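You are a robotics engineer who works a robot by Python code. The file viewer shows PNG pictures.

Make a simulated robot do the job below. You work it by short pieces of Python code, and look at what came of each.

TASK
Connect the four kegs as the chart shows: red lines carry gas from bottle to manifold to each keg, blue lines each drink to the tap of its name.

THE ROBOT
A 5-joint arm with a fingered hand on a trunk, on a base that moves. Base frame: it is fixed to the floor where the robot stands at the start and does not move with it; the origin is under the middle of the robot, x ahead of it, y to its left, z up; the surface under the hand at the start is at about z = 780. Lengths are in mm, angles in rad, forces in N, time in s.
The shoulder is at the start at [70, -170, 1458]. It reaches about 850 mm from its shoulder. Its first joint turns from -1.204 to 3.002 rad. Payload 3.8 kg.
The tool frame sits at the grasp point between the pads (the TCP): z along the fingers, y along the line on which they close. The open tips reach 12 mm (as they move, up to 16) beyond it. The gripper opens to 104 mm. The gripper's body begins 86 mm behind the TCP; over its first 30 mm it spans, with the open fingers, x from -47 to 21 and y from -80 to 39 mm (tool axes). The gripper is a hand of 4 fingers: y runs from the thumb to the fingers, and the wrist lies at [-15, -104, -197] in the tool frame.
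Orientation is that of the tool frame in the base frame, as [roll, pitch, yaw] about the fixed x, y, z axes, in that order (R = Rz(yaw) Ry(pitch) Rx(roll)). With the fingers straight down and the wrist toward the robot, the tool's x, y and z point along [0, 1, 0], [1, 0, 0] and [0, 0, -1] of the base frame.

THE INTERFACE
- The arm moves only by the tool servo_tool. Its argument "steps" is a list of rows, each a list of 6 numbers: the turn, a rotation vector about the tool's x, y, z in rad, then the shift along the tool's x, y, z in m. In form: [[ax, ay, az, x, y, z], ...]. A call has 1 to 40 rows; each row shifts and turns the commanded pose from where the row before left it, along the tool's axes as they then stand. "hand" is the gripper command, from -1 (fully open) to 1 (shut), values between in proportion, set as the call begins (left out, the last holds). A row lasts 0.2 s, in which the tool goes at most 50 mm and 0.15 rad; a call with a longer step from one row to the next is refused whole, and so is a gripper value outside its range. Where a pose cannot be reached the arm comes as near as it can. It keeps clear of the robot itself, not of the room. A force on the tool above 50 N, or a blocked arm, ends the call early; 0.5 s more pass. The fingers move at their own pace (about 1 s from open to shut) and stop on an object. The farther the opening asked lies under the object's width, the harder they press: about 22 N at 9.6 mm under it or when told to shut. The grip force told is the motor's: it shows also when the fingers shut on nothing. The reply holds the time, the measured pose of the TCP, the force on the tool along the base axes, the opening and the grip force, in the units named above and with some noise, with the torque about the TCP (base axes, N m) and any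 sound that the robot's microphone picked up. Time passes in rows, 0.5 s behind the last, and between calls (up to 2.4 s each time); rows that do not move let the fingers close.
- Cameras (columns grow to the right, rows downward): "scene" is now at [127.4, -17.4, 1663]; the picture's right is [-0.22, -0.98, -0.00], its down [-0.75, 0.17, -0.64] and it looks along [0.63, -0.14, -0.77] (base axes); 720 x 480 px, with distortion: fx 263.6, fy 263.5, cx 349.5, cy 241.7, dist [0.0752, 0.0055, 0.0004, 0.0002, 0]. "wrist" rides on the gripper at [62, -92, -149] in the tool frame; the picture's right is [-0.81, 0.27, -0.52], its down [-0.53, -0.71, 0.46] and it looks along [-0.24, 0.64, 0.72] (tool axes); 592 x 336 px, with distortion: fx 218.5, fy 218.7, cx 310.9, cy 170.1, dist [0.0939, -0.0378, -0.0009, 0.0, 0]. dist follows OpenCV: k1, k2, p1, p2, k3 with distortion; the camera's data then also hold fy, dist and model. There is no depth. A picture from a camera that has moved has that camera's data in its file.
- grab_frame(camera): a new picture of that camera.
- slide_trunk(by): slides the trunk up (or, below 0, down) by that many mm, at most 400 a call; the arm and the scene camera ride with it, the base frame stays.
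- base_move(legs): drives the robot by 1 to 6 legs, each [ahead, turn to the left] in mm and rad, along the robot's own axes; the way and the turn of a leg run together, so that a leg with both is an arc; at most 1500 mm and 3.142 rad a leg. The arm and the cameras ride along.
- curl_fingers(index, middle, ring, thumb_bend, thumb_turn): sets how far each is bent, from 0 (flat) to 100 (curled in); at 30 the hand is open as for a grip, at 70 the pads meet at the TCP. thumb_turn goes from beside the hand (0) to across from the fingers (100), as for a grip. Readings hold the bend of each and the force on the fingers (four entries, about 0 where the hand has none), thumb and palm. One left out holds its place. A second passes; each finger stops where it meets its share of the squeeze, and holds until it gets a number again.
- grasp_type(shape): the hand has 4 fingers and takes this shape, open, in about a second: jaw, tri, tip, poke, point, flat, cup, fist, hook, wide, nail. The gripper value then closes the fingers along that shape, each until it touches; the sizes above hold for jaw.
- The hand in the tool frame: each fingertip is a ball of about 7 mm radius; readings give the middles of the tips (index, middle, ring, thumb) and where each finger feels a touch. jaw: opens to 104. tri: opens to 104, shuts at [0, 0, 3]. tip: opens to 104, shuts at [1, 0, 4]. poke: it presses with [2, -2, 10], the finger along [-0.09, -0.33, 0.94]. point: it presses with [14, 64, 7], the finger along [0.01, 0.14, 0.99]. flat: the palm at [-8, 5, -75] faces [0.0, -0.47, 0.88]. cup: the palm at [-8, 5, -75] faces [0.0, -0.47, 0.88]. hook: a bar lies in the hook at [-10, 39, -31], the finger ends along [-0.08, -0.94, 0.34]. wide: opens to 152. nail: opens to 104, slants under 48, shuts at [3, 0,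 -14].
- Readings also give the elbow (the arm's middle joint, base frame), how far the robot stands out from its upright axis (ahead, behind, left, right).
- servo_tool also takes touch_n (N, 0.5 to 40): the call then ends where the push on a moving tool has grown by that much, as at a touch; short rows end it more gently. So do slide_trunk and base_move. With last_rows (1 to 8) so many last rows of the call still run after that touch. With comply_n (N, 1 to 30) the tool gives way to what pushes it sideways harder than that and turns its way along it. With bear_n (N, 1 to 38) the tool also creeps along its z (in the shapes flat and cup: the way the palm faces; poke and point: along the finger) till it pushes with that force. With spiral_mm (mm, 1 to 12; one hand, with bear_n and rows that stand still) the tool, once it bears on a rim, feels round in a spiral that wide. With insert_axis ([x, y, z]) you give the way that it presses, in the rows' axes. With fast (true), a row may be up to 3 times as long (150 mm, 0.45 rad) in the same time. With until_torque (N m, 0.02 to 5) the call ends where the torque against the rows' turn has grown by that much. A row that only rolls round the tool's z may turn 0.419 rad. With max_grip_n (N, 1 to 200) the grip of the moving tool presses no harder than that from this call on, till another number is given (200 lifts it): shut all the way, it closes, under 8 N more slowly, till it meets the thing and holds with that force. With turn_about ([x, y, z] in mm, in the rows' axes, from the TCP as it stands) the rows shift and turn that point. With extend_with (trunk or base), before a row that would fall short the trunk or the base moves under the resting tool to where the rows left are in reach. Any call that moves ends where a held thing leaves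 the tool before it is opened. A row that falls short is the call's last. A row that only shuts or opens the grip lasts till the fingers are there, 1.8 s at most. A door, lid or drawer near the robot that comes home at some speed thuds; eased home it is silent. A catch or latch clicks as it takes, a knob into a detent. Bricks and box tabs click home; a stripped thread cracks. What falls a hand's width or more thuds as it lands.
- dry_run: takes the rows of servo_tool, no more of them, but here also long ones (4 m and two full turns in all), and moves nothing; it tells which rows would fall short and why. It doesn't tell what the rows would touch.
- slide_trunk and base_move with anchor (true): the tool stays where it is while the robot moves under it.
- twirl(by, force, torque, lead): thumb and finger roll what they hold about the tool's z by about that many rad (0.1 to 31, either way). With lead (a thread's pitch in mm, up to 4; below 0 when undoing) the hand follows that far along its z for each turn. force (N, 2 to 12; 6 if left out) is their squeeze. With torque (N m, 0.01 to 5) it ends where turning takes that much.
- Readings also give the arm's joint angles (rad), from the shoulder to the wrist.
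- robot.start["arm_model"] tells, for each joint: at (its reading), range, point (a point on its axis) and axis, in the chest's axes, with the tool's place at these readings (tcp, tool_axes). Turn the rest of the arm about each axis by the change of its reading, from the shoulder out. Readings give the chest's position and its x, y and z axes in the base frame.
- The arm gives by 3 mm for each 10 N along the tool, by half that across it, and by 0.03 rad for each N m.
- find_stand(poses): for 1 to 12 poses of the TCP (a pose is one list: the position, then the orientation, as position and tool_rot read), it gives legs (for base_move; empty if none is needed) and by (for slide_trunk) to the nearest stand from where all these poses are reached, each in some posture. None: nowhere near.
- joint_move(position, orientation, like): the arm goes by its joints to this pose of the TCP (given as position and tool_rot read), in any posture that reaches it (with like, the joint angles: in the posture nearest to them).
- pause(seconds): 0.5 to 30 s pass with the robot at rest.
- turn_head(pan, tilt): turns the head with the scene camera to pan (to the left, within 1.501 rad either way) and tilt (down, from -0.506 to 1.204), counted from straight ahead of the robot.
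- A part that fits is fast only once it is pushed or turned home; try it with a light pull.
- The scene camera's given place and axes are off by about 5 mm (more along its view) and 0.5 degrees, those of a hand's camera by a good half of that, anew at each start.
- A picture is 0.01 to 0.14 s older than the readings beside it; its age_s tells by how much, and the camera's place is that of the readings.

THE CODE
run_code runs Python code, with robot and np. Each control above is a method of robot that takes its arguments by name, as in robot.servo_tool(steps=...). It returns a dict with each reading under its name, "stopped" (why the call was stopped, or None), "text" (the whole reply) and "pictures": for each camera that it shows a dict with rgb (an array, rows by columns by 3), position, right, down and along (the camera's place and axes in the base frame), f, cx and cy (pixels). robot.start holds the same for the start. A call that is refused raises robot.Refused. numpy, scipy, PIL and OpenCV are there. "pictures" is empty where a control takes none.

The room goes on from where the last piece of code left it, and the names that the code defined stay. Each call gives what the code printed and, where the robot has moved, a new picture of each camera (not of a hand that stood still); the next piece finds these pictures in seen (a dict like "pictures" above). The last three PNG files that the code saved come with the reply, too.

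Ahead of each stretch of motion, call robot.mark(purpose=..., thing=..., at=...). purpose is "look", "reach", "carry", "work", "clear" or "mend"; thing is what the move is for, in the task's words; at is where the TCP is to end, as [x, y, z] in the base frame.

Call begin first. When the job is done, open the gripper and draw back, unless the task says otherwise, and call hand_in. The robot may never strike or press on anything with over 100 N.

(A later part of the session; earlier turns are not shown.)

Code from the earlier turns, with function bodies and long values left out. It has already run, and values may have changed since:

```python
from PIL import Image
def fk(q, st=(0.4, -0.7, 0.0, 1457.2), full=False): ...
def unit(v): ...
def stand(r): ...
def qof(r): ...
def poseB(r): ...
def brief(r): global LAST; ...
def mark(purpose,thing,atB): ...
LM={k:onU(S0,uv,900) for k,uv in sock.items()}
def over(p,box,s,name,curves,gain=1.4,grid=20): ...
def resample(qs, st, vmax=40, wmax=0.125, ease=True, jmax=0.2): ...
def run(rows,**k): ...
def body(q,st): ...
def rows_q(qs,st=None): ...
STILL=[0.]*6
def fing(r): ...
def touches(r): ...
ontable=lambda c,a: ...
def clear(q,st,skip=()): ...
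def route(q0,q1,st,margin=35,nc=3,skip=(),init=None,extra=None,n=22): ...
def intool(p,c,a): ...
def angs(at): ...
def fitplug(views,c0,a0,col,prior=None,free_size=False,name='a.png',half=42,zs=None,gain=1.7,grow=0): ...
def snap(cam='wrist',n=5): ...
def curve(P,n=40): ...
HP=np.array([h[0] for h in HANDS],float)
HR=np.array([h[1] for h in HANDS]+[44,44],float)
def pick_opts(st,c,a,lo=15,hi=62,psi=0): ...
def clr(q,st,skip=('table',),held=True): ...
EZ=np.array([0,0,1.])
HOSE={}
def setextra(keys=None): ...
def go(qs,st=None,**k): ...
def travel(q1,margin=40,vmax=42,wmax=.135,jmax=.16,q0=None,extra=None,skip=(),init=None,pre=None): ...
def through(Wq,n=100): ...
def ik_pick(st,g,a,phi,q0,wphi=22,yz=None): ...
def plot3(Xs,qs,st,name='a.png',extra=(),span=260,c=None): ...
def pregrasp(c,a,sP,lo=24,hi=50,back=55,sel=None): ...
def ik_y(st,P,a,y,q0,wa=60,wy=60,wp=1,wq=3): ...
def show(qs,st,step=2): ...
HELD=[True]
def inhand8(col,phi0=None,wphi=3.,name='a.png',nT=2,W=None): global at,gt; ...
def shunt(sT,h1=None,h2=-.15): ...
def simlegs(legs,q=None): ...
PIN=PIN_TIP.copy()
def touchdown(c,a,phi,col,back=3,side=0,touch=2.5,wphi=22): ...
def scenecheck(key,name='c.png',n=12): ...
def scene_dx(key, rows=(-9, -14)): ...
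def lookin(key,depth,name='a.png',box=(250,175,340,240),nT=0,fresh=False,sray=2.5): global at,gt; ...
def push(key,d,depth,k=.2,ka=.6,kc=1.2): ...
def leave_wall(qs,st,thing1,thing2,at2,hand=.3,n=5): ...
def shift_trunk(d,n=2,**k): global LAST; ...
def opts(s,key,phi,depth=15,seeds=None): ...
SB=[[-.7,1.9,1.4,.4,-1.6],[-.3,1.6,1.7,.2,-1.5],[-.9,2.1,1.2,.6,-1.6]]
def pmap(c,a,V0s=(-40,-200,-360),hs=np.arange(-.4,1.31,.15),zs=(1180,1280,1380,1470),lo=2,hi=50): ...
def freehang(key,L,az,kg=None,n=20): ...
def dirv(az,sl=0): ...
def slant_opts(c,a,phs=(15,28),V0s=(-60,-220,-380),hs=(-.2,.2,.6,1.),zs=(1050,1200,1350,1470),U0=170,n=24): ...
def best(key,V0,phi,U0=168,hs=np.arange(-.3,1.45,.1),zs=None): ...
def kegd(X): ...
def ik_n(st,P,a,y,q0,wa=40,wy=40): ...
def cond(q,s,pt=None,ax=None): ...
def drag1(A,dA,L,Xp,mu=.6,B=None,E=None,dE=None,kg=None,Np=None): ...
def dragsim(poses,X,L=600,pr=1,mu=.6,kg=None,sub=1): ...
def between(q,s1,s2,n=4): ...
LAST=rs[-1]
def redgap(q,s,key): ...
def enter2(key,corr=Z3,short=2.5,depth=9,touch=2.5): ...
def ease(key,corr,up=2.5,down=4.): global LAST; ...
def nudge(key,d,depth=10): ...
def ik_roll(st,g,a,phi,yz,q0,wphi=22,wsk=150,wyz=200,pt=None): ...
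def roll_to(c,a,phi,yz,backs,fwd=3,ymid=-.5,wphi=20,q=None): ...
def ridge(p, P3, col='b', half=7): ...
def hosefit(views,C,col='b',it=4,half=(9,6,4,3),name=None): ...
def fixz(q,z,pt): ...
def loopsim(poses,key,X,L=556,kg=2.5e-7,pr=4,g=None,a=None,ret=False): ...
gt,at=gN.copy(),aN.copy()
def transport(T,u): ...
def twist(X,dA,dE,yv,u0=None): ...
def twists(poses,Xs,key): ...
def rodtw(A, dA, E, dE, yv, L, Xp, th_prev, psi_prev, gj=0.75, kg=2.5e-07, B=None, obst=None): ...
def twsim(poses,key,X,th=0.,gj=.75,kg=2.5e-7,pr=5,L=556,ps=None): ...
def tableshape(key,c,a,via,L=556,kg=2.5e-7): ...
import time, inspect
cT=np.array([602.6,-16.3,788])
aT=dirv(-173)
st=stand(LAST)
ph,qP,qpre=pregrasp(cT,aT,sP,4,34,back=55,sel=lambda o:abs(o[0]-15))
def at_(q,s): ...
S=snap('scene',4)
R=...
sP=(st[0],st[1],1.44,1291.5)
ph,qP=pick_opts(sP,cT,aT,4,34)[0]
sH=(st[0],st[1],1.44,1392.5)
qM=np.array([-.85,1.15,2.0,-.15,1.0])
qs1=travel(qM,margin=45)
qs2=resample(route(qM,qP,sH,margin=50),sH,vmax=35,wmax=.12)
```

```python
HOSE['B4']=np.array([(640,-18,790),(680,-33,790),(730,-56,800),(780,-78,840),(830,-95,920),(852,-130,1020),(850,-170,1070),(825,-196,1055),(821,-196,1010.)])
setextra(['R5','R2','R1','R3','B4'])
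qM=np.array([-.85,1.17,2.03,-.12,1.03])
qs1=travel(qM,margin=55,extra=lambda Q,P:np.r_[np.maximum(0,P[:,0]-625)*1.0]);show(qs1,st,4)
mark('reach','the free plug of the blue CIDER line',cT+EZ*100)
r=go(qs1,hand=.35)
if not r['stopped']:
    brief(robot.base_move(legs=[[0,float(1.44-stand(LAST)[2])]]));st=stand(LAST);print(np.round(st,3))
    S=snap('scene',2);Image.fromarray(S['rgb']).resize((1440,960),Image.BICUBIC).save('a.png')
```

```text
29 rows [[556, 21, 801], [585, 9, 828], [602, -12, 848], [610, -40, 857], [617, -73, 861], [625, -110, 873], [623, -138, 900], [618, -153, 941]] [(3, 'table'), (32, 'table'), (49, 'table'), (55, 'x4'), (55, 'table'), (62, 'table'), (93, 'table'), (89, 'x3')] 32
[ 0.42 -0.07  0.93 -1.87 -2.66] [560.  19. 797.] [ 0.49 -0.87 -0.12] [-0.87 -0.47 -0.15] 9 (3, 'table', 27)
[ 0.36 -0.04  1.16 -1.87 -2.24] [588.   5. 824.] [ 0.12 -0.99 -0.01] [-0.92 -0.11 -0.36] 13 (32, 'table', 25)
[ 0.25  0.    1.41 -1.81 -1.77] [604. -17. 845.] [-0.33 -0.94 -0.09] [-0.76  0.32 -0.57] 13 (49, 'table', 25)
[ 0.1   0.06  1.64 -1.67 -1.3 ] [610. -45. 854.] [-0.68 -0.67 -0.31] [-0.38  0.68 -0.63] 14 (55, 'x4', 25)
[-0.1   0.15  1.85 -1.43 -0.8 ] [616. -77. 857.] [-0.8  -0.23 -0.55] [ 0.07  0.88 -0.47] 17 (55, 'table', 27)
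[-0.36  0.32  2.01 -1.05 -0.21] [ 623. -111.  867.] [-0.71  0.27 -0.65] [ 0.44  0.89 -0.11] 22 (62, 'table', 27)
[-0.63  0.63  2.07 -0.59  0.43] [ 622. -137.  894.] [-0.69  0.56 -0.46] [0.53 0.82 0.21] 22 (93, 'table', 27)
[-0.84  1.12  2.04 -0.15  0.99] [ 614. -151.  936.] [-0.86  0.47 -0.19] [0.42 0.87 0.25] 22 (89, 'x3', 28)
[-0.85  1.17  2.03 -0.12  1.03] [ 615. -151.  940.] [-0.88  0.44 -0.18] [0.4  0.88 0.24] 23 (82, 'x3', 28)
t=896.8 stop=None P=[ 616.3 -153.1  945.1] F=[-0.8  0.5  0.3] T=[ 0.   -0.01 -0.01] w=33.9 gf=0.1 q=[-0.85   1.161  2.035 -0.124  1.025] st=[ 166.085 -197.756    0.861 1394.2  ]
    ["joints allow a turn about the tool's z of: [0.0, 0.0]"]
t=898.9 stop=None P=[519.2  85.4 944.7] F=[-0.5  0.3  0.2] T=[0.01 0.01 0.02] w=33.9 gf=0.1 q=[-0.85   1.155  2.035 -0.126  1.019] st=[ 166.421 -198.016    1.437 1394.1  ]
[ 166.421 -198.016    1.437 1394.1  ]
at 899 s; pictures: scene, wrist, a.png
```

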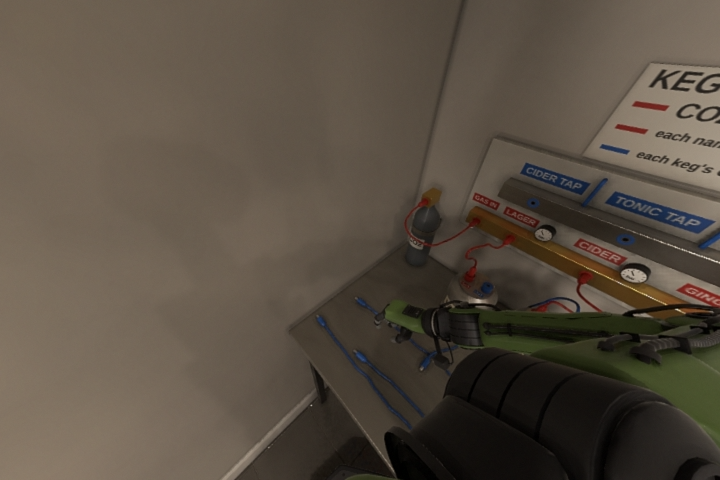

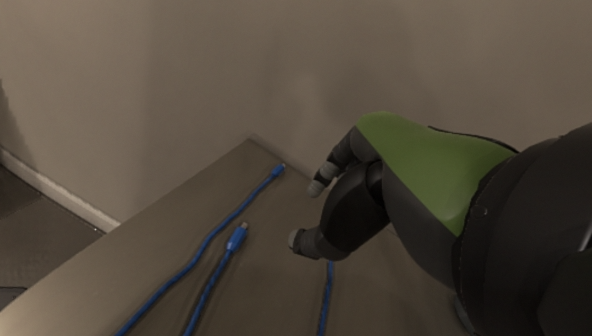

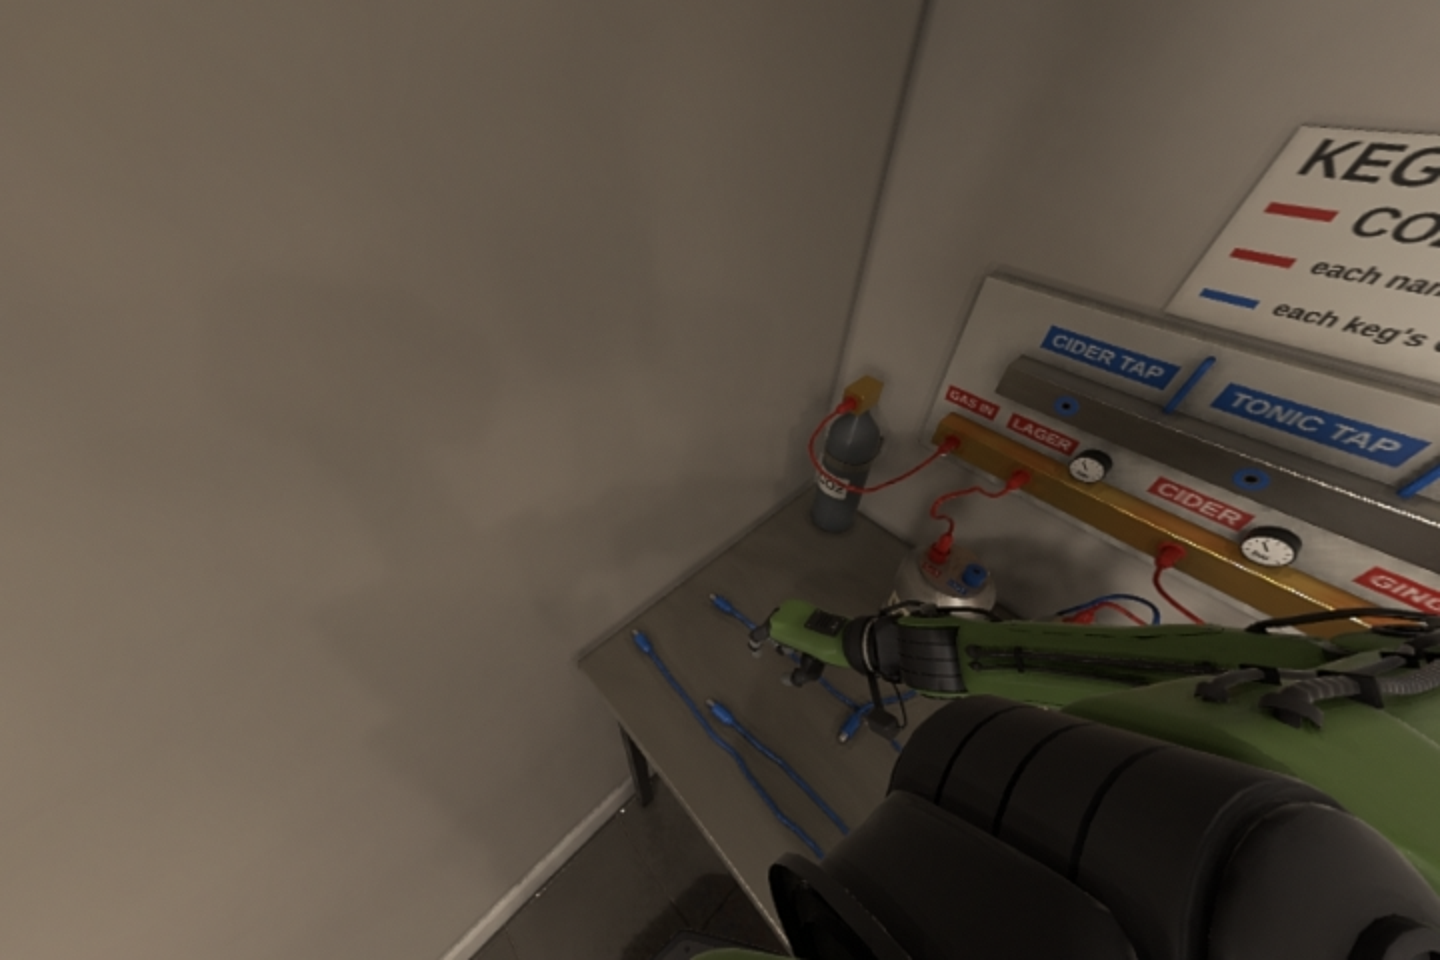

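```python
sP=(st[0],st[1],st[2],1290)
g=cT-aT*2
ph,qP=pick_opts(sP,g,aT,4,34)[0];print(ph,qP.round(2))
qs=resample(route(qof(LAST),qP,st,margin=50),st,vmax=35,wmax=.12)
mark('reach','the free plug of the blue CIDER line',cT+EZ*18)
r=go(qs)
W=snap(n=3);P,R=W['pose'];c2,a2=fitplug([W],cT,aT,'b',ontable,half=40,name='a.png',grow=-1);print(c2.round(1),a2.round(3),(P+R@PIN-c2).round(1),angs(R.T@a2),R[:,1].round(3),fitplug.cost)
```

```text
15.471550530257932 [-1.05  1.33  1.66  0.29  1.27]
t=900.7 stop=None P=[608.5 -12.4 895.4] F=[0.4 0.6 0. ] T=[0.03 0.01 0.03] w=33.9 gf=0.0 q=[-1.051  1.335  1.651  0.305  1.276] st=[ 166.345 -197.421    1.437 1394.1  ]
    ["joints allow a turn about the tool's z of: [0.0, 0.0]"]
[602.5 -16.6 788. ] [-0.995 -0.098  0.001] [  5.1   3.4 103.8] phi 16.0 skew 1.2 [-0.119  0.993  0.015] 2.9560319847651573
at 901 s; pictures: scene, wrist, a.png
```

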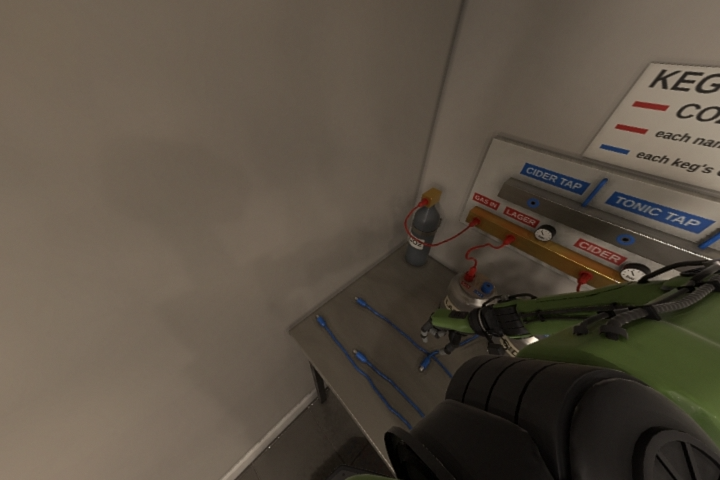

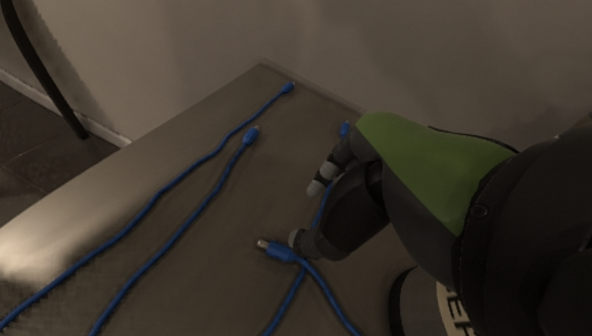

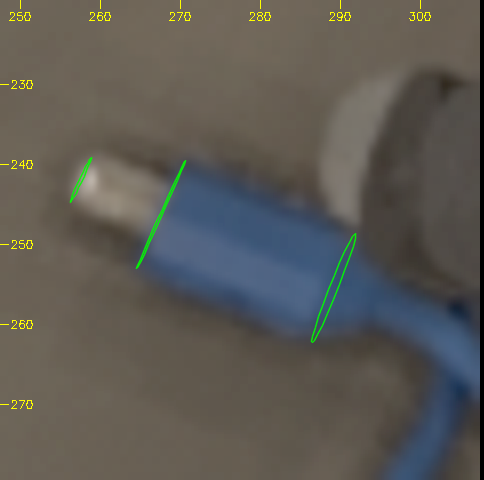

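```python
brief(robot.slide_trunk(by=-86));st=stand(LAST)
W=snap(n=3);P,R=W['pose'];c2,a2=fitplug([W],c2,a2,'b',lambda cc,aa:ontable(cc,aa)+[(aa-a2)@np.cross(EZ,a2)*20],half=34,name='b.png',grow=-1);a2=unit(a2*[1,1,0])
g2=c2-a2*3;print(c2.round(1),a2.round(3),(P+R@PIN-g2).round(1),angs(R.T@a2),R[:,1].round(3),fitplug.cost)
assert np.linalg.norm((P+R@PIN-g2)[:2])<7
pf,Rf=fk(qof(LAST),st);off=(pf+Rf@PIN)-(P+R@PIN);z0=(P+R@PIN)[2]
q1=ik_pick(st,np.r_[g2[:2],z0-2]+off,a2,14.5,qof(LAST));print(q1.round(2),angs(fk(q1,st)[1].T@a2),fk(q1,st)[1][:,1].round(3))
mark('reach','the free plug of the blue CIDER line',c2)
r=run(rows_q(np.linspace(qof(LAST),q1,3)))
r=robot.slide_trunk(by=-float(z0-2-783),touch_n=2.5);brief(r);P,R=poseB(LAST)
print('   pinch point',(P+R@PIN).round(1),angs(R.T@a2),'y',R[:,1].round(3));fing(r)
W=snap(n=3);cc,aa=fitplug([W],c2,a2,'b',ontable,half=34,name='a.png',grow=-2);g_,a_=intool(W,cc,aa);print('   plug in tool',g_.round(1),angs(a_),'offset',round((g_[2]-3.3)*a_[0]-(g_[0]-.3)*a_[2],1),touches(r))
```

```text
t=902.2 stop=None P=[608.3 -12.3 809.6] F=[-0.6 -0.7 -0.8] T=[ 0.01  0.   -0.02] w=33.9 gf=0.0 q=[-1.051  1.335  1.651  0.305  1.276] st=[ 167.497 -196.971    1.436 1307.1  ]
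[602.9 -17.5 788. ] [-0.994 -0.108 -0.   ] [ 2.   3.  18.8] phi 16.0 skew 0.6 [-0.119  0.993  0.013] 1.197447103570885
[-1.06  1.33  1.66  0.28  1.28] phi 15.8 skew 0.0 [-0.108  0.994 -0.   ]
t=902.9 stop=None P=[606.6 -14.4 808.7] F=[-0.4  0.9 -0.6] T=[ 0.   -0.01  0.01] w=33.9 gf=0.1 q=[-1.054  1.326  1.662  0.284  1.272] st=[ 166.83  -198.065    1.437 1308.7  ]
    ["joints allow a turn about the tool's z of: [0.0, 0.0]"]
t=904.7 stop=the force on the tool changed by as much as was asked; the commanded pose is now the measured one P=[606.5 -15.7 792.9] F=[ 1.  -0.5  1.2] T=[-0.05 -0.04  0.03] w=34.5 gf=0.0 q=[-1.056  1.333  1.663  0.281  1.278] st=[ 167.539 -198.881    1.436 1291.9  ]
    ['touch: [-, -, -, [-5.4, -27.2, 11.1]]', 'stopped: the force on the tool changed by as much as was asked; the commanded pose is now the measured one']
   pinch point [605.4 -16.3 789.8] phi 15.6 skew 0.2 y [-0.112  0.994  0.001]
   tips [[0.3, 23.0, 4.5], [-8.9, -3.9, -46.6], [-24.9, -6.7, -54.9], [-0.3, -25.2, 2.5]] forces [0.1, 0.0, 0.0, 0.1, 1.4, 0.0] bend [57.0, 93.0, 95.0, 56.0, 100.0]
   plug in tool [ 3.5 -0.9  6.1] phi 15.7 skew 0.2 offset 1.8 [None, None, None, array([ -5.4, -27.2,  11.1])]
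at 905 s; pictures: scene, wrist, b.png, a.png
```

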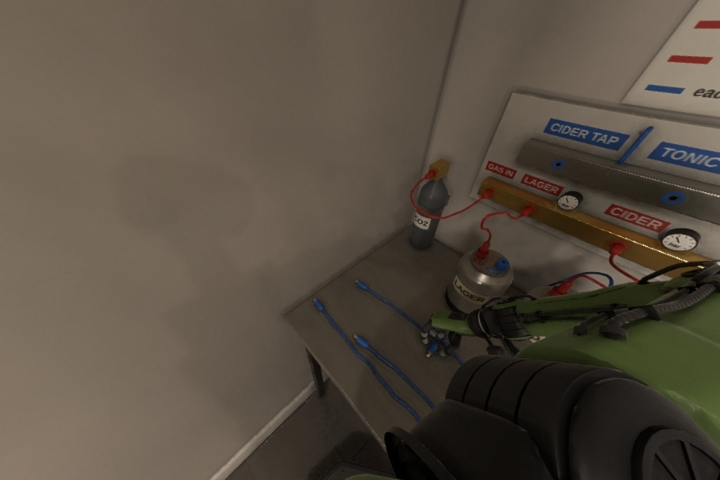

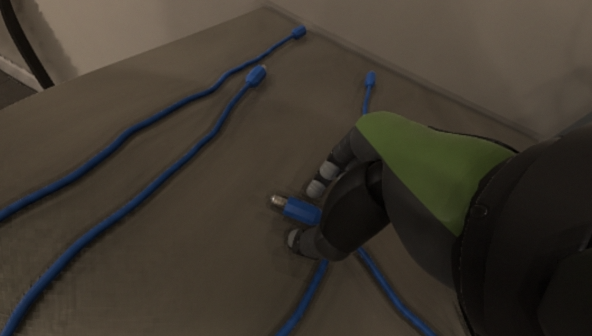

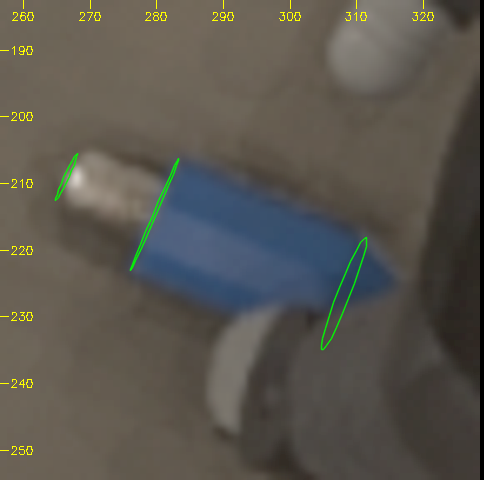

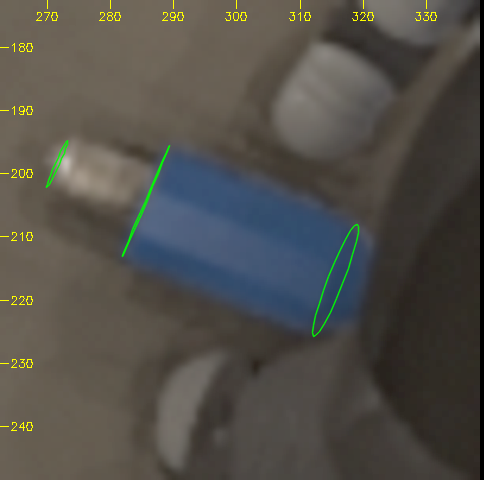

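```python
mark('reach','the free plug of the blue CIDER line',poseB(LAST)[0])
r=run([STILL]*5,hand=1);fing(r);HELD[0]=True
gt,at=g_,a_
inhand8('b',15.7,2,nT=1)
```

```text
t=907.5 stop=None P=[606.7 -15.4 792.7] F=[ 0.1 -0.3  2.3] T=[0.   0.   0.02] w=10.1 gf=9.6 q=[-1.054  1.328  1.663  0.284  1.274] st=[ 167.204 -198.622    1.436 1292.   ]
    ['mean force: [0.14, -0.48, 1.7]', 'touch: [[0.8, 7.1, 4.0], -, -, [-1.3, -9.7, 3.9]]', "joints allow a turn about the tool's z of: [0.0, 0.0]"]
   tips [[0.2, 11.1, 3.4], [-7.9, -1.7, -59.3], [-25.5, -4.8, -66.5], [-0.5, -13.8, 2.8]] forces [10.1, 0.0, 0.0, 0.1, 12.0, 0.1] bend [66.0, 100.0, 100.0, 65.0, 100.0]
   in hand [ 2.4 -1.4  6.9] phi 16.5 skew 0.1 offset 2.9 ym -1.4 cost 5.7 tip px [271.9 200.1] 11.1 [2.2, 10.8, 4.1] [0.8, -14.0, 3.1]
at 908 s; pictures: scene, wrist, a.png
```

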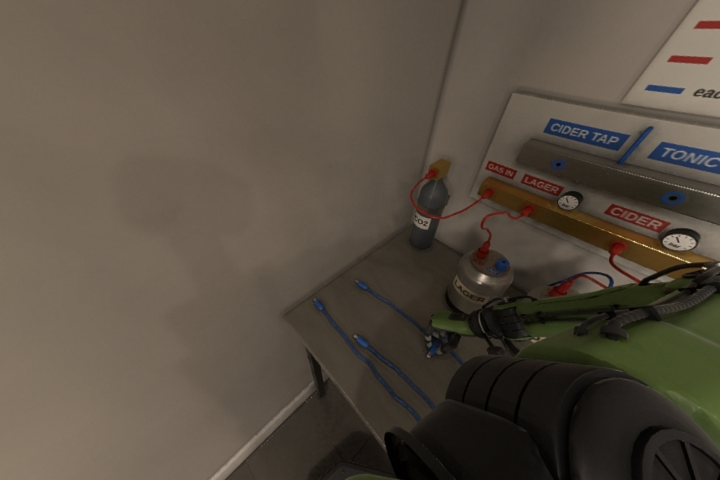

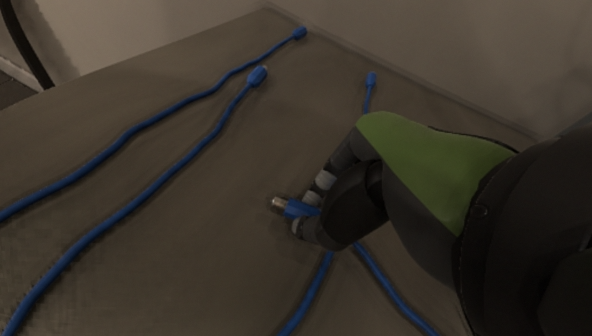

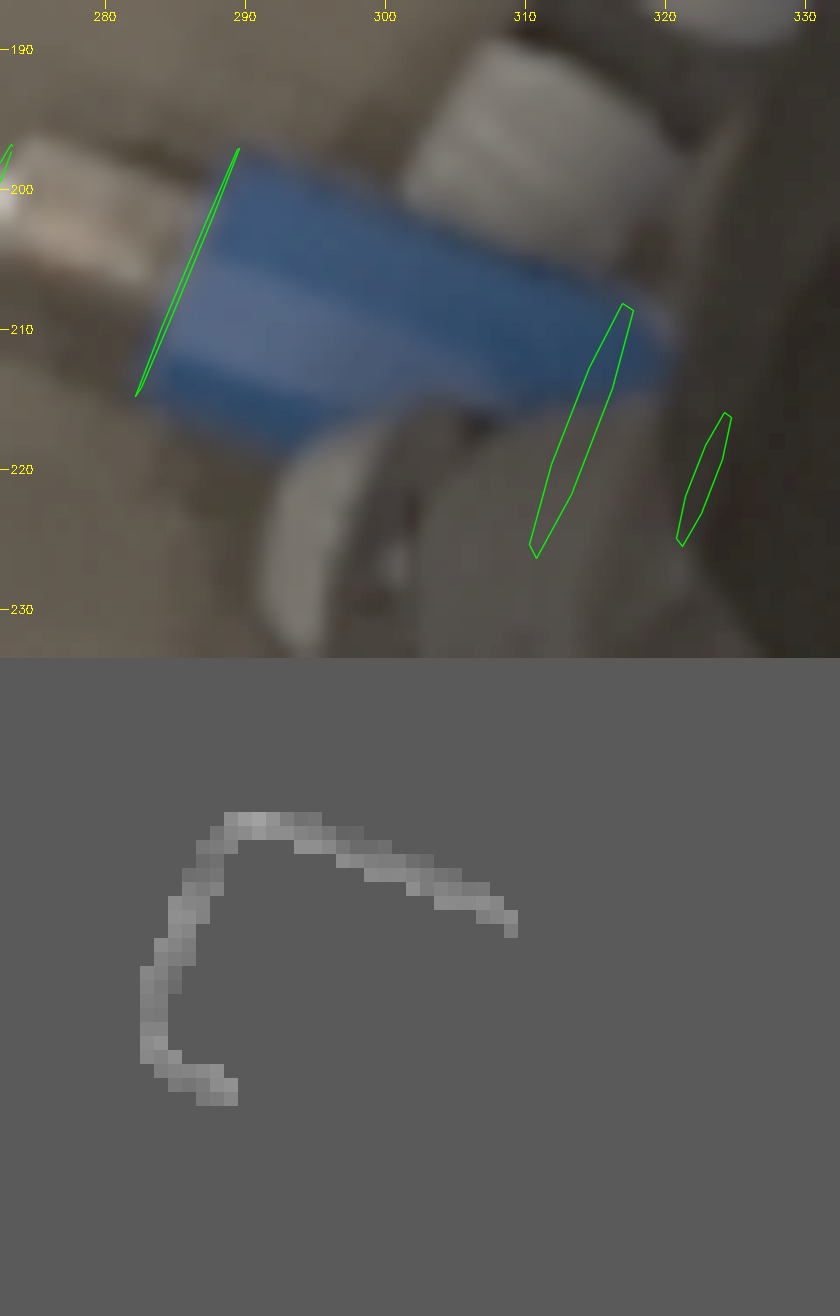

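```python
st=stand(LAST);q0=qof(LAST)
def resamp(X,n):
    X=np.array(X,float);s=np.r_[0,np.cumsum(np.linalg.norm(np.diff(X,axis=0),axis=1))];t=np.linspace(0,s[-1],n+1);print('len',round(s[-1]));return np.array([np.interp(t,s,X[:,i]) for i in range(3)]).T
X0=resamp(curve(np.array([(821,-196,1023),(822,-195,1050),(840,-175,1072),(855,-135,1040),(845,-100,950),(800,-82,850),(740,-60,800),(680,-33,788),(621,-15,788.)]),60),28)
setextra(['R5','R2','R1','R3'])
s1=(st[0],st[1],st[2],1482);s2=(st[0],st[1],1.02,1482)
for q in ([-1.05,1.33,1.66,.28,1.27],[-.95,1.55,2.0,-.1,1.3],[-.8,1.6,2.1,-.3,1.1],[-.8,1.7,2.2,-.5,.8],[-.8,1.7,2.2,-.5,0],[-.8,1.8,2.15,-.5,-.8],[-.8,1.9,2.1,-.4,-1.4],[-.8,1.95,1.9,-.15,-1.4],[-.83,1.97,1.6,.15,-1.45]):
    for s in (s1,s2):
        p,R=fk(q,s);print(q,round(s[2],2),(p+R@gt).round(),(R@at).round(2),R[:,1].round(2),clr(q,s),round(np.linalg.norm(p+R@gt-LM['kCo']-EZ*33)))
```

```text
len 541
[-1.05, 1.33, 1.66, 0.28, 1.27] 1.44 [605. -16. 977.] [-0.99 -0.11 -0.02] [-0.11  0.99  0.01] (85, 'x1', 11) 285
[-1.05, 1.33, 1.66, 0.28, 1.27] 1.02 [ 642. -209.  977.] [-0.95  0.3  -0.02] [0.3  0.95 0.01] (12, 'x3', 25) 186
[-0.95, 1.55, 2.0, -0.1, 1.3] 1.44 [ 547.   82. 1039.] [-0.95 -0.24 -0.18] [-0.25  0.97  0.05] (103, 'x1', 10) 390
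[-0.95, 1.55, 2.0, -0.1, 1.3] 1.02 [ 628.  -96. 1039.] [-0.97  0.17 -0.18] [0.16 0.99 0.05] (100, 'x3', 26) 218
[-0.8, 1.6, 2.1, -0.3, 1.1] 1.44 [ 562.  148. 1090.] [-0.84 -0.3  -0.46] [-0.39  0.91  0.12] (139, 'x1', 10) 436
[-0.8, 1.6, 2.1, -0.3, 1.1] 1.02 [ 668.  -41. 1090.] [-0.89  0.07 -0.46] [0.01 0.99 0.12] (55, 'x1', 20) 228
[-0.8, 1.7, 2.2, -0.5, 0.8] 1.44 [ 575.  157. 1110.] [-0.55 -0.44 -0.71] [-0.6   0.8  -0.04] (147, 'lwall', 20) 439
[-0.8, 1.7, 2.2, -0.5, 0.8] 1.02 [ 684.  -39. 1110.] [-0.68 -0.18 -0.71] [-0.22  0.97 -0.04] (51, 'x1', 20) 226
[-0.8, 1.7, 2.2, -0.5, 0] 1.44 [ 599.  175. 1127.] [ 0.19 -0.53 -0.83] [-0.82  0.38 -0.43] (143, 'x1', 23) 445
[-0.8, 1.7, 2.2, -0.5, 0] 1.02 [ 714.  -31. 1127.] [-0.04 -0.56 -0.83] [-0.6   0.68 -0.43] (53, 'x1', 20) 222
[-0.8, 1.8, 2.15, -0.5, -0.8] 1.44 [ 619.  220. 1164.] [ 0.87 -0.17 -0.45] [-0.47 -0.05 -0.88] (117, 'x1', 23) 483
[-0.8, 1.8, 2.15, -0.5, -0.8] 1.02 [ 750.    2. 1164.] [ 0.73 -0.51 -0.45] [-0.45  0.14 -0.88] (38, 'x1', 20) 253
[-0.8, 1.9, 2.1, -0.4, -1.4] 1.44 [ 594.  253. 1185.] [ 0.94  0.34 -0.04] [ 0.03 -0.19 -0.98] (109, 'lwall', 22) 528
[-0.8, 1.9, 2.1, -0.4, -1.4] 1.02 [ 740.   42. 1185.] [ 1.   -0.07 -0.04] [-0.05 -0.18 -0.98] (20, 'x1', 18) 299
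[-0.8, 1.95, 1.9, -0.15, -1.4] 1.44 [ 632.  279. 1190.] [ 0.91  0.41 -0.05] [ 0.04 -0.2  -0.98] (83, 'lwall', 22) 537
[-0.8, 1.95, 1.9, -0.15, -1.4] 1.02 [ 785.   50. 1190.] [ 1.    0.   -0.05] [-0.04 -0.2  -0.98] (-1, 'x1', 19) 299
[-0.83, 1.97, 1.6, 0.15, -1.45] 1.44 [ 708.  292. 1198.] [ 0.89  0.45 -0.02] [ 0.09 -0.22 -0.97] (69, 'lwall', 22) 530
[-0.83, 1.97, 1.6, 0.15, -1.45] 1.02 [ 860.   31. 1198.] [ 1.    0.05 -0.02] [-0.01 -0.24 -0.97] (35, 'x1', 20) 289
at 908 s; pictures: none, as the robot has not moved
```

```python
def poses_of(Wq,s,vmax=35,wmax=.14): return [(q,s) for q in resample(through(Wq),s,vmax=vmax,wmax=wmax,ease=False)[1:]]
qT=opts(s2,'tC',16.5,depth=-14,seeds=SB)[0];print(qT.round(2))
A1=[q0,[-.95,1.55,2.0,-.1,1.3],[-.8,1.7,2.2,-.45,1.0],[-.75,1.75,2.3,-.55,.3]]
A2=[A1[-1],[-.75,1.85,2.3,-.6,-.5],[-.78,2.0,2.15,-.4,-1.2],[-.82,2.0,1.8,-.05,-1.4],qT]
PS=[(q0,st)]+between(q0,st,s1,5)+poses_of(A1,s1)+between(A1[-1],s1,s2,6)+poses_of(A2,s2)
t0=time.time();Xs,Ms=twsim(PS,'kCo',X0,kg=5e-7,pr=3);print(time.time()-t0)
plot3(Xs[::3]+[Xs[-1]],[PS[-1][0]],s2,span=330,c=(720,-30,1050),extra=[curve(HOSE[k],45) for k in ('R1','R2','R3')])
```

```text
[-0.76  1.82  1.57  0.16 -1.53]
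[603. -19. 786.] [-0.99 -0.11 -0.02] My 3 Mf -18 tw 6 mid [846. -74. 895.]
[603. -19. 900.] [-0.99 -0.11 -0.02] My 21 Mf -17 tw -23 mid [872. -82. 915.]
[588.   7. 989.] [-0.99 -0.14 -0.04] My 32 Mf -20 tw -11 mid [846. -78. 929.]
[ 547.   80. 1038.] [-0.96 -0.24 -0.17] My 39 Mf -9 tw 126 mid [755. -22. 956.]
[ 553.  141. 1092.] [-0.81 -0.34 -0.49] My 25 Mf -26 tw 111 mid [ 795.   37. 1081.]
[ 554.  165. 1126.] [-0.53 -0.46 -0.71] My 19 Mf -47 tw 114 mid [ 761.   30. 1125.]
[ 557.  177. 1146.] [-0.18 -0.52 -0.84] My 0 Mf -70 tw 93 mid [ 727.   16. 1146.]
[ 608.  123. 1150.] [-0.13 -0.5  -0.85] My 16 Mf -43 tw 99 mid [ 792.   12. 1176.]
[ 665.   24. 1150.] [-0.23 -0.47 -0.85] My 35 Mf -15 tw 118 mid [ 882.   -4. 1166.]
[ 695.   -7. 1161.] [-0.   -0.53 -0.85] My 37 Mf -12 tw 131 mid [ 893.  -14. 1178.]
[ 706.    7. 1179.] [ 0.38 -0.57 -0.73] My 29 Mf -26 tw 124 mid [ 862.  -26. 1217.]
[ 709.   26. 1196.] [ 0.7  -0.49 -0.52] My -24 Mf -19 tw -14 mid [ 708. -124. 1255.]
[ 714.   49. 1205.] [ 0.92 -0.28 -0.27] My -22 Mf -22 tw -25 mid [ 729. -104. 1257.]
[ 759.   59. 1193.] [ 1.   -0.02 -0.08] My -19 Mf -27 tw -32 mid [ 775.  -90. 1266.]
[ 854.   29. 1201.] [ 1.    0.03 -0.  ] My -15 Mf -28 tw -46 mid [ 849. -121. 1279.]
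[ 880.    6. 1203.] [ 1.   -0.01 -0.  ] My -11 Mf -24 tw -43 mid [ 863. -138. 1280.]
3.9639732837677
at 908 s; pictures: a.png
```

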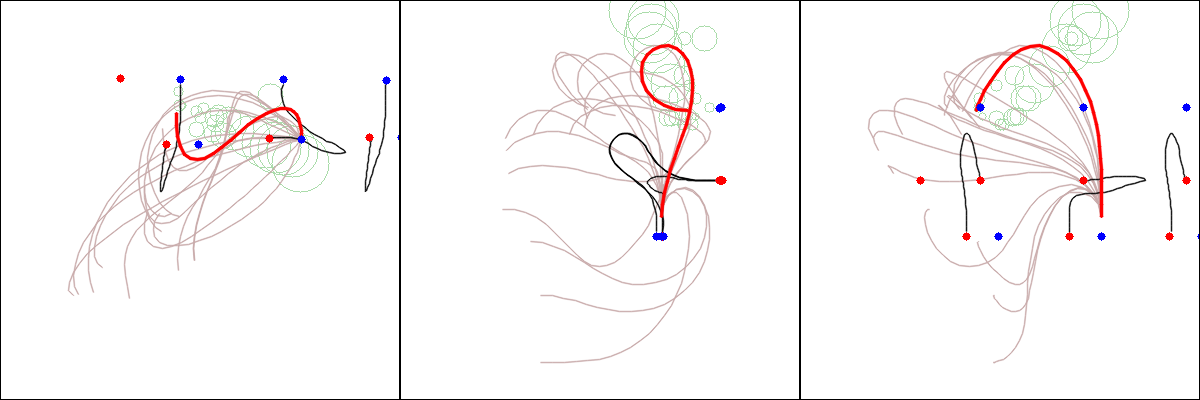

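```python
sE=(st[0],st[1],.86,1392)
def pr_(q,s):
    p,R=fk(q,s);A=LM['kCo']+EZ*60;d=unit(A-p);print(np.round(q,2),(p+R@gt).round(),'a',(R@at).round(2),'y',R[:,1].round(2),'z',R[:,2].round(2),'anchor in tool',(R.T@d).round(2),round(np.linalg.norm(A-p)),clr(q,s)[:2])
for q in [[-.5,.3,2.3,-.9,.1],[-.55,.6,2.32,-.5,-.6],[-.6,1.3,2.3,-.5,-.9],[-.6,1.85,2.22,-.54,-1.5],[-.62,2.05,1.95,-.2,-1.34],[-.7,2.19,1.67,.14,-1.28]]: pr_(q,sE)
print()
for q in [[-1,1.2,2.1,-.3,1.0],[-1,1.2,2.2,-.8,.6],[-1,1.2,2.3,-1.2,0],[-1,1.4,2.3,-1.4,-.6],[-1,1.7,2.3,-1.4,-1.2],[-1,1.9,2.3,-1.2,-1.5],[-.9,2,2.2,-.8,-1.5],[-.85,2,2,-.3,-1.45]]: pr_(q,s2)
```

```text
[-0.5  0.3  2.3 -0.9  0.1] [578. -63. 949.] a [-0.68  0.58 -0.45] y [0.53 0.81 0.24] z [ 0.29  0.09 -0.95] anchor in tool [-0.98  0.15 -0.11] 292 (93, 'self')
[-0.55  0.6   2.32 -0.5  -0.6 ] [ 641.  -52. 1033.] a [-0.26  0.05 -0.96] y [-0.25  0.96  0.12] z [ 0.82  0.27 -0.51] anchor in tool [-0.43 -0.78  0.45] 234 (126, 'x1')
[-0.6  1.3  2.3 -0.5 -0.9] [ 717.  -64. 1098.] a [ 0.46 -0.43 -0.78] y [-0.49  0.61 -0.63] z [ 0.84  0.52 -0.15] anchor in tool [ 0.8  -0.58  0.19] 178 (88, 'x3')
[-0.6   1.85  2.22 -0.54 -1.5 ] [ 771.  -16. 1184.] a [ 0.97 -0.21  0.11] y [ 0.1  -0.04 -0.99] z [0.48 0.88 0.02] anchor in tool [ 0.52  0.63 -0.57] 226 (49, 'x1')
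[-0.62  2.05  1.95 -0.2  -1.34] [ 832.    2. 1203.] a [ 0.99 -0.14  0.07] y [ 0.06 -0.08 -0.99] z [ 0.42  0.91 -0.05] anchor in tool [ 0.24  0.68 -0.69] 245 (30, 'x1')
[-0.7   2.19  1.67  0.14 -1.28] [ 879.    5. 1205.] a [ 1.   -0.05  0.03] y [ 0.03 -0.2  -0.98] z [ 0.33  0.93 -0.18] anchor in tool [-0.    0.74 -0.67] 255 (39, 'tapbar')

[-1.   1.2  2.1 -0.3  1. ] [ 574. -147.  996.] a [-0.93  0.27 -0.24] y [0.27 0.96 0.04] z [-0.04  0.05 -1.  ] anchor in tool [-0.97  0.08 -0.23] 254 (125, 'x3')
[-1.   1.2  2.2 -0.8  0.6] [ 625. -211.  997.] a [-0.78 -0.02 -0.62] y [ 0.18  0.95 -0.26] z [ 0.35 -0.31 -0.88] anchor in tool [-0.98  0.17  0.12] 202 (128, 'kegC')
[-1.   1.2  2.3 -1.2  0. ] [ 658. -265. 1040.] a [-0.49 -0.59 -0.64] y [-0.02  0.74 -0.67] z [ 0.69 -0.47 -0.55] anchor in tool [-0.86  0.22  0.46] 178 (99, 'x3')
[-1.   1.4  2.3 -1.4 -0.6] [ 734. -255. 1110.] a [ 0.04 -0.97 -0.23] y [-0.12  0.22 -0.97] z [ 0.96 -0.21 -0.17] anchor in tool [-0.51  0.47  0.72] 123 (47, 'x3')
[-1.   1.7  2.3 -1.4 -1.2] [ 781. -155. 1171.] a [ 0.62 -0.72  0.31] y [ 0.07 -0.34 -0.94] z [ 0.92  0.38 -0.07] anchor in tool [0.09 0.96 0.27] 134 (85, 'x2')
[-1.   1.9  2.3 -1.2 -1.5] [ 760.  -63. 1173.] a [ 0.86 -0.28  0.42] y [ 0.26 -0.48 -0.84] z [ 0.66  0.72 -0.21] anchor in tool [ 0.27  0.95 -0.12] 189 (100, 'x1')
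[-0.9  2.   2.2 -0.8 -1.5] [ 751.   16. 1183.] a [ 0.96 -0.08  0.27] y [ 0.23 -0.35 -0.91] z [ 0.43  0.87 -0.23] anchor in tool [ 0.35  0.81 -0.46] 256 (37, 'x1')
[-0.85  2.    2.   -0.3  -1.45] [ 757.   48. 1176.] a [1.   0.04 0.03] y [ 0.04 -0.27 -0.96] z [ 0.25  0.93 -0.25] anchor in tool [ 0.39  0.68 -0.62] 278 (10, 'x1')
at 908 s; pictures: none, as the robot has not moved
```

```python
A1=[q0,[-1,1.4,1.95,-.05,1.25],[-.85,1.55,2.15,-.4,1.1]]
A2=[A1[-1],[-.98,1.45,2.3,-1.0,.5],[-1,1.5,2.3,-1.35,-.3],[-1,1.7,2.3,-1.4,-1.1],[-.97,1.95,2.25,-1.1,-1.45],[-.88,2.0,1.95,-.4,-1.5],qT]
PS=[(q0,st)]+between(q0,st,s1,5)+poses_of(A1,s1)+between(A1[-1],s1,s2,6)+poses_of(A2,s2)
Xs,Ms=twsim(PS,'kCo',X0,kg=5e-7,pr=2)
plot3(Xs[16::3]+[Xs[-1]],[PS[-1][0]],s2,span=330,c=(720,-30,1050),extra=[curve(HOSE[k],45) for k in ('R1','R2','R3')])
print([clr(q,s)[:2] for q,s in PS[::2]])
```

```text
[603. -19. 786.] [-0.99 -0.11 -0.02] My 3 Mf -18 tw 6 mid [846. -74. 895.]
[603. -19. 862.] [-0.99 -0.11 -0.02] My 16 Mf -18 tw -17 mid [867. -79. 908.]
[603. -19. 938.] [-0.99 -0.11 -0.02] My 26 Mf -16 tw -27 mid [873. -83. 922.]
[578.  -1. 984.] [-0.99 -0.12 -0.03] My 31 Mf -17 tw -9 mid [842. -76. 929.]
[ 545.   45. 1012.] [-0.98 -0.17 -0.14] My 35 Mf -21 tw 40 mid [787. -60. 936.]
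[ 546.   96. 1050.] [-0.91 -0.24 -0.34] My 27 Mf -12 tw 90 mid [ 812.   28. 1039.]
[ 575.   92. 1071.] [-0.88 -0.2  -0.44] My 30 Mf -10 tw 85 mid [ 839.   26. 1056.]
[ 611.   33. 1071.] [-0.89 -0.08 -0.44] My 35 Mf 2 tw 55 mid [ 883.    0. 1043.]
[ 639.  -31. 1071.] [-0.9   0.05 -0.44] My 42 Mf 19 tw 38 mid [ 896.  -16. 1018.]
[ 650.  -92. 1058.] [-0.84  0.07 -0.54] My 43 Mf 30 tw 21 mid [ 895.  -24. 1021.]
[ 654. -144. 1049.] [-0.73 -0.09 -0.68] My 34 Mf 40 tw 40 mid [ 886.  -28. 1028.]
[ 672. -183. 1055.] [-0.6  -0.3  -0.74] My 23 Mf 48 tw 69 mid [ 878.  -30. 1032.]
[ 697. -210. 1069.] [-0.44 -0.51 -0.74] My 13 Mf 51 tw 97 mid [ 873.  -31. 1033.]
[ 719. -228. 1089.] [-0.28 -0.71 -0.64] My 8 Mf 51 tw 116 mid [ 867.  -34. 1028.]
[ 737. -234. 1108.] [-0.12 -0.86 -0.49] My 6 Mf 48 tw 129 mid [ 863.  -37. 1021.]
[ 750. -226. 1124.] [ 0.07 -0.95 -0.31] My 8 Mf 44 tw 141 mid [ 862.  -37. 1016.]
[ 763. -209. 1141.] [ 0.26 -0.96 -0.11] My 11 Mf 39 tw 155 mid [ 862.  -35. 1011.]
[ 774. -185. 1157.] [ 0.45 -0.89  0.08] My 14 Mf 35 tw 169 mid [ 860.  -34. 1004.]
[ 782. -154. 1173.] [ 0.6  -0.75  0.27] My 16 Mf 31 tw 188 mid [856. -32. 999.]
[ 783. -104. 1182.] [ 0.75 -0.55  0.37] My 21 Mf 29 tw 216 mid [851. -24. 995.]
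[ 774.  -47. 1182.] [ 0.86 -0.3   0.4 ] My 24 Mf 31 tw 252 mid [836. -13. 991.]
[ 773.    3. 1168.] [ 0.96 -0.12  0.27] My 26 Mf 37 tw 285 mid [826.  -5. 986.]
[ 798.   35. 1175.] [0.99 0.01 0.15] My 23 Mf 41 tw 308 mid [832.  -4. 990.]
[ 852.   25. 1195.] [1.   0.02 0.04] My 21 Mf 43 tw 309 mid [ 858.  -12. 1002.]
[ 880.    6. 1203.] [ 1.   -0.01 -0.  ] My 20 Mf 43 tw 303 mid [ 871.  -18. 1007.]
[(41, 'kegC'), (71, 'kegL'), (91, 'x1'), (92, 'x1'), (107, 'x1'), (129, 'x1'), (123, 'x1'), (85, 'x1'), (68, 'x1'), (106, 'x1'), (144, 'x1'), (121, 'x3'), (89, 'x3'), (66, 'x3'), (58, 'x3'), (67, 'x3'), (75, 'x2'), (76, 'x2'), (87, 'x2'), (103, 'x2'), (78, 'x1'), (39, 'x1'), (5, 'x1'), (27, 'x1')]
at 908 s; pictures: a.png
```

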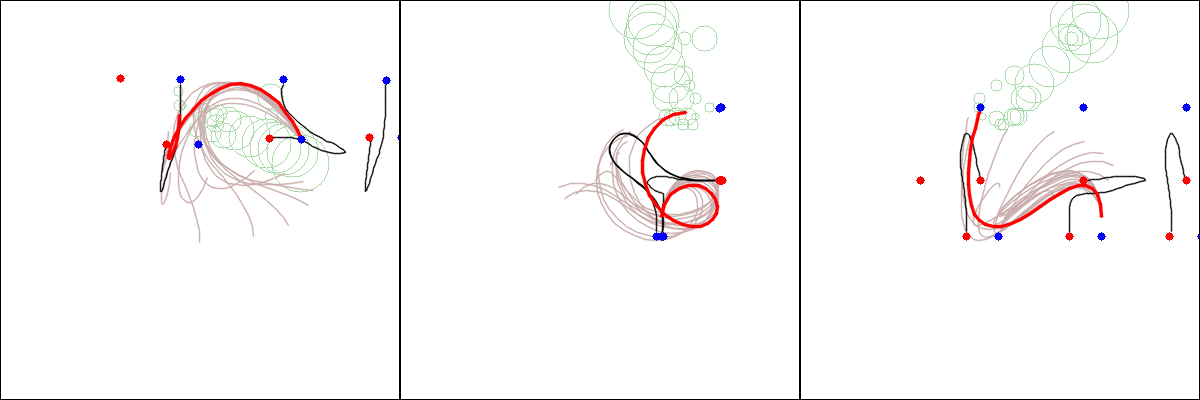

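```python
s1=(st[0],st[1],st[2],1400);s2=(st[0],st[1],.9,1400)
qT=opts(s2,'tC',16.5,depth=-14,seeds=SB)[0];print(qT.round(2))
A1=[q0,[-.9,1.2,2.0,-.15,1.0],[-.7,.9,2.25,-.55,.5]]
A2=[A1[-1],[-.55,.6,2.32,-.5,-.6],[-.6,1.3,2.3,-.5,-.9],[-.6,1.85,2.22,-.54,-1.5],[-.62,2.05,1.95,-.2,-1.34],qT]
PS=[(q0,st)]+between(q0,st,s1,3)+poses_of(A1,s1)+between(A1[-1],s1,s2,6)+poses_of(A2,s2)
Xs,Ms=twsim(PS,'kCo',X0,kg=5e-7,pr=2)
plot3(Xs[14::2]+[Xs[-1]],[PS[-1][0]],s2,span=330,c=(720,-30,1050),extra=[curve(HOSE[k],45) for k in ('R1','R2','R3')])
print([clr(q,s)[:2] for q,s in PS[::2]])
```

```text
[-0.68  2.07  1.63  0.21 -1.36]
[603. -19. 786.] [-0.99 -0.11 -0.02] My 3 Mf -18 tw 6 mid [846. -74. 895.]
[603. -19. 858.] [-0.99 -0.11 -0.02] My 16 Mf -18 tw -16 mid [866. -79. 907.]
[581.   6. 900.] [-0.99 -0.12 -0.07] My 22 Mf -22 tw -6 mid [845. -77. 913.]
[542.  55. 923.] [-0.97 -0.13 -0.21] My 25 Mf -25 tw 40 mid [790. -62. 920.]
[513. 101. 958.] [-0.9  -0.1  -0.42] My 20 Mf -15 tw 74 mid [ 779.   20. 1006.]
[530.  86. 973.] [-0.86  0.   -0.51] My 26 Mf -11 tw 60 mid [ 802.   18. 1015.]
[575.  17. 973.] [-0.84  0.15 -0.51] My 35 Mf 1 tw 15 mid [856. -10. 996.]
[607. -59. 973.] [-0.8   0.3  -0.51] My 38 Mf 13 tw -24 mid [884. -41. 994.]
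[613. -81. 981.] [-0.74  0.34 -0.58] My 44 Mf 13 tw -35 mid [883. -47. 991.]
[ 617.  -52. 1005.] [-0.61  0.25 -0.75] My 44 Mf 12 tw 9 mid [ 883.  -24. 1032.]
[ 627.  -37. 1029.] [-0.42  0.14 -0.89] My 40 Mf 11 tw 52 mid [ 882.  -15. 1088.]
[ 639.  -35. 1043.] [-0.21 -0.   -0.98] My 36 Mf 8 tw 84 mid [ 873.  -15. 1134.]
[ 662.  -45. 1057.] [-0.02 -0.18 -0.98] My 33 Mf 6 tw 103 mid [ 870.  -18. 1161.]
[ 686.  -49. 1075.] [ 0.19 -0.31 -0.93] My 31 Mf 2 tw 114 mid [ 867.  -23. 1183.]
[ 706.  -45. 1098.] [ 0.41 -0.4  -0.82] My -21 Mf 1 tw 19 mid [ 647. -185. 1209.]
[ 721.  -35. 1121.] [ 0.62 -0.42 -0.66] My -18 Mf -1 tw 8 mid [ 664. -171. 1226.]
[ 733.  -25. 1142.] [ 0.79 -0.4  -0.46] My -14 Mf -3 tw -2 mid [ 678. -155. 1235.]
[ 742.  -13. 1161.] [ 0.92 -0.33 -0.23] My -10 Mf -3 tw -12 mid [ 689. -139. 1241.]
[ 754.    1. 1180.] [ 0.98 -0.22  0.  ] My -11 Mf -11 tw -20 mid [ 708. -133. 1253.]
[ 796.   24. 1206.] [ 0.98 -0.13  0.12] My -14 Mf -21 tw -38 mid [ 762. -124. 1273.]
[ 855.   20. 1208.] [ 1.   -0.05  0.04] My -12 Mf -23 tw -44 mid [ 831. -127. 1281.]
[ 880.    6. 1203.] [ 1.   -0.01 -0.  ] My -11 Mf -24 tw -43 mid [ 863. -138. 1280.]
[(41, 'kegC'), (70, 'kegL'), (93, 'x1'), (113, 'x1'), (102, 'x3'), (117, 'x3'), (146, 'x1'), (132, 'kegL'), (140, 'self'), (135, 'self'), (124, 'x1'), (119, 'x1'), (110, 'x1'), (98, 'x1'), (85, 'x1'), (73, 'x1'), (63, 'x1'), (53, 'x1'), (41, 'x1'), (15, 'x1'), (35, 'x1')]
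at 908 s; pictures: a.png
```

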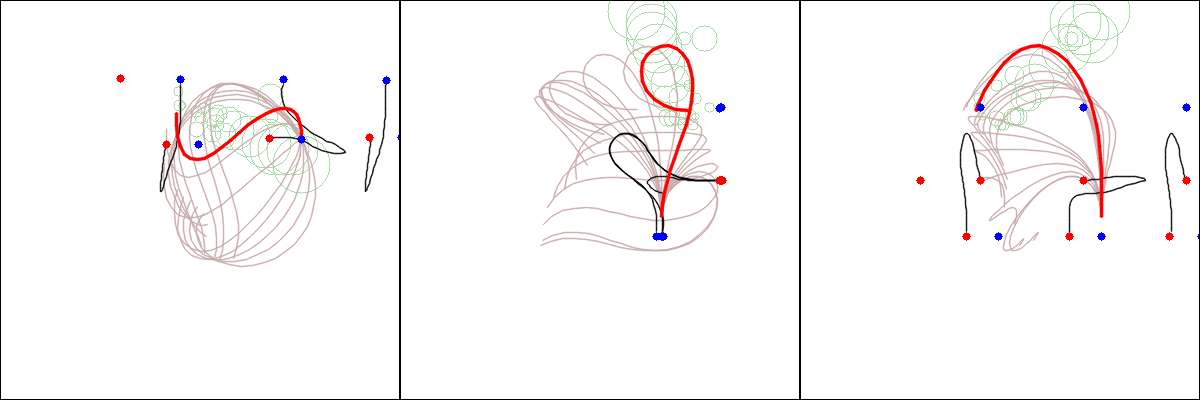

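```python
def cross(X,q,s):
    p,R=fk(q,s);T=(X-p)@R;P,r=body(q,s);d=np.linalg.norm(X[:-2,None]-P[None],axis=-1)-r;d[:,25:28]=99;i,j=np.unravel_index(d.argmin(),d.shape)
    return round(d.min()),int(j),T[i].round().astype(int).tolist(),round(T[:,2][np.linalg.norm(T[:,:2]-[0,-50],axis=1)<130].min())
print(np.c_[HP,HR].round().astype(int).tolist())
def evalp(PS,kg=5e-7,pr=3):
    Xs,Ms=twsim(PS,'kCo',X0,kg=kg,pr=0)
    for i in list(range(0,len(PS),pr))+[len(PS)-1]:
        q,s=PS[i];p,R=fk(q,s);print(i,(p+R@gt).round(),(R@at).round(2),Ms[i].round(),cross(Xs[i],q,s),clr(q,s)[:2],'over red',Xs[i][np.argmin(np.linalg.norm(Xs[i][:,:2]-[822,-144],axis=1))].round())
    return Xs,Ms
s1=(st[0],st[1],st[2],1482);s2=(st[0],st[1],1.02,1482);qT=opts(s2,'tC',16.5,depth=-14,seeds=SB)[0]
A1=[q0,[-.95,1.55,2.0,-.1,1.3],[-.8,1.7,2.2,-.45,1.0],[-.7,1.7,2.25,-.5,.5]]
A2=[A1[-1],[-.6,1.7,2.2,-.3,-.3],[-.62,1.8,2.1,-.2,-1.0],[-.7,1.85,1.85,-.05,-1.45],qT]
PS=[(q0,st)]+between(q0,st,s1,5)+poses_of(A1,s1)+between(A1[-1],s1,s2,6)+poses_of(A2,s2)
for kg in (5e-7,1.5e-6):
    Xs,Ms=evalp(PS,kg)
    plot3(Xs[14::2]+[Xs[-1]],[PS[-1][0]],s2,'a.png' if kg<1e-6 else 'b.png',span=330,c=(720,-30,1050),extra=[curve(HOSE[k],45) for k in ('R1','R2','R3')])
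```

```text
Traceback (most recent call last):
  File "code442", line 4, in <module>
    print(np.c_[HP,HR].round().astype(int).tolist())
          ~~~~~^^^^^^^
ValueError: all the input array dimensions except for the concatenation axis must match exactly, but along dimension 0, the array at index 0 has size 19 and the array at index 1 has size 21
at 908 s; pictures: none, as the robot has not moved
```

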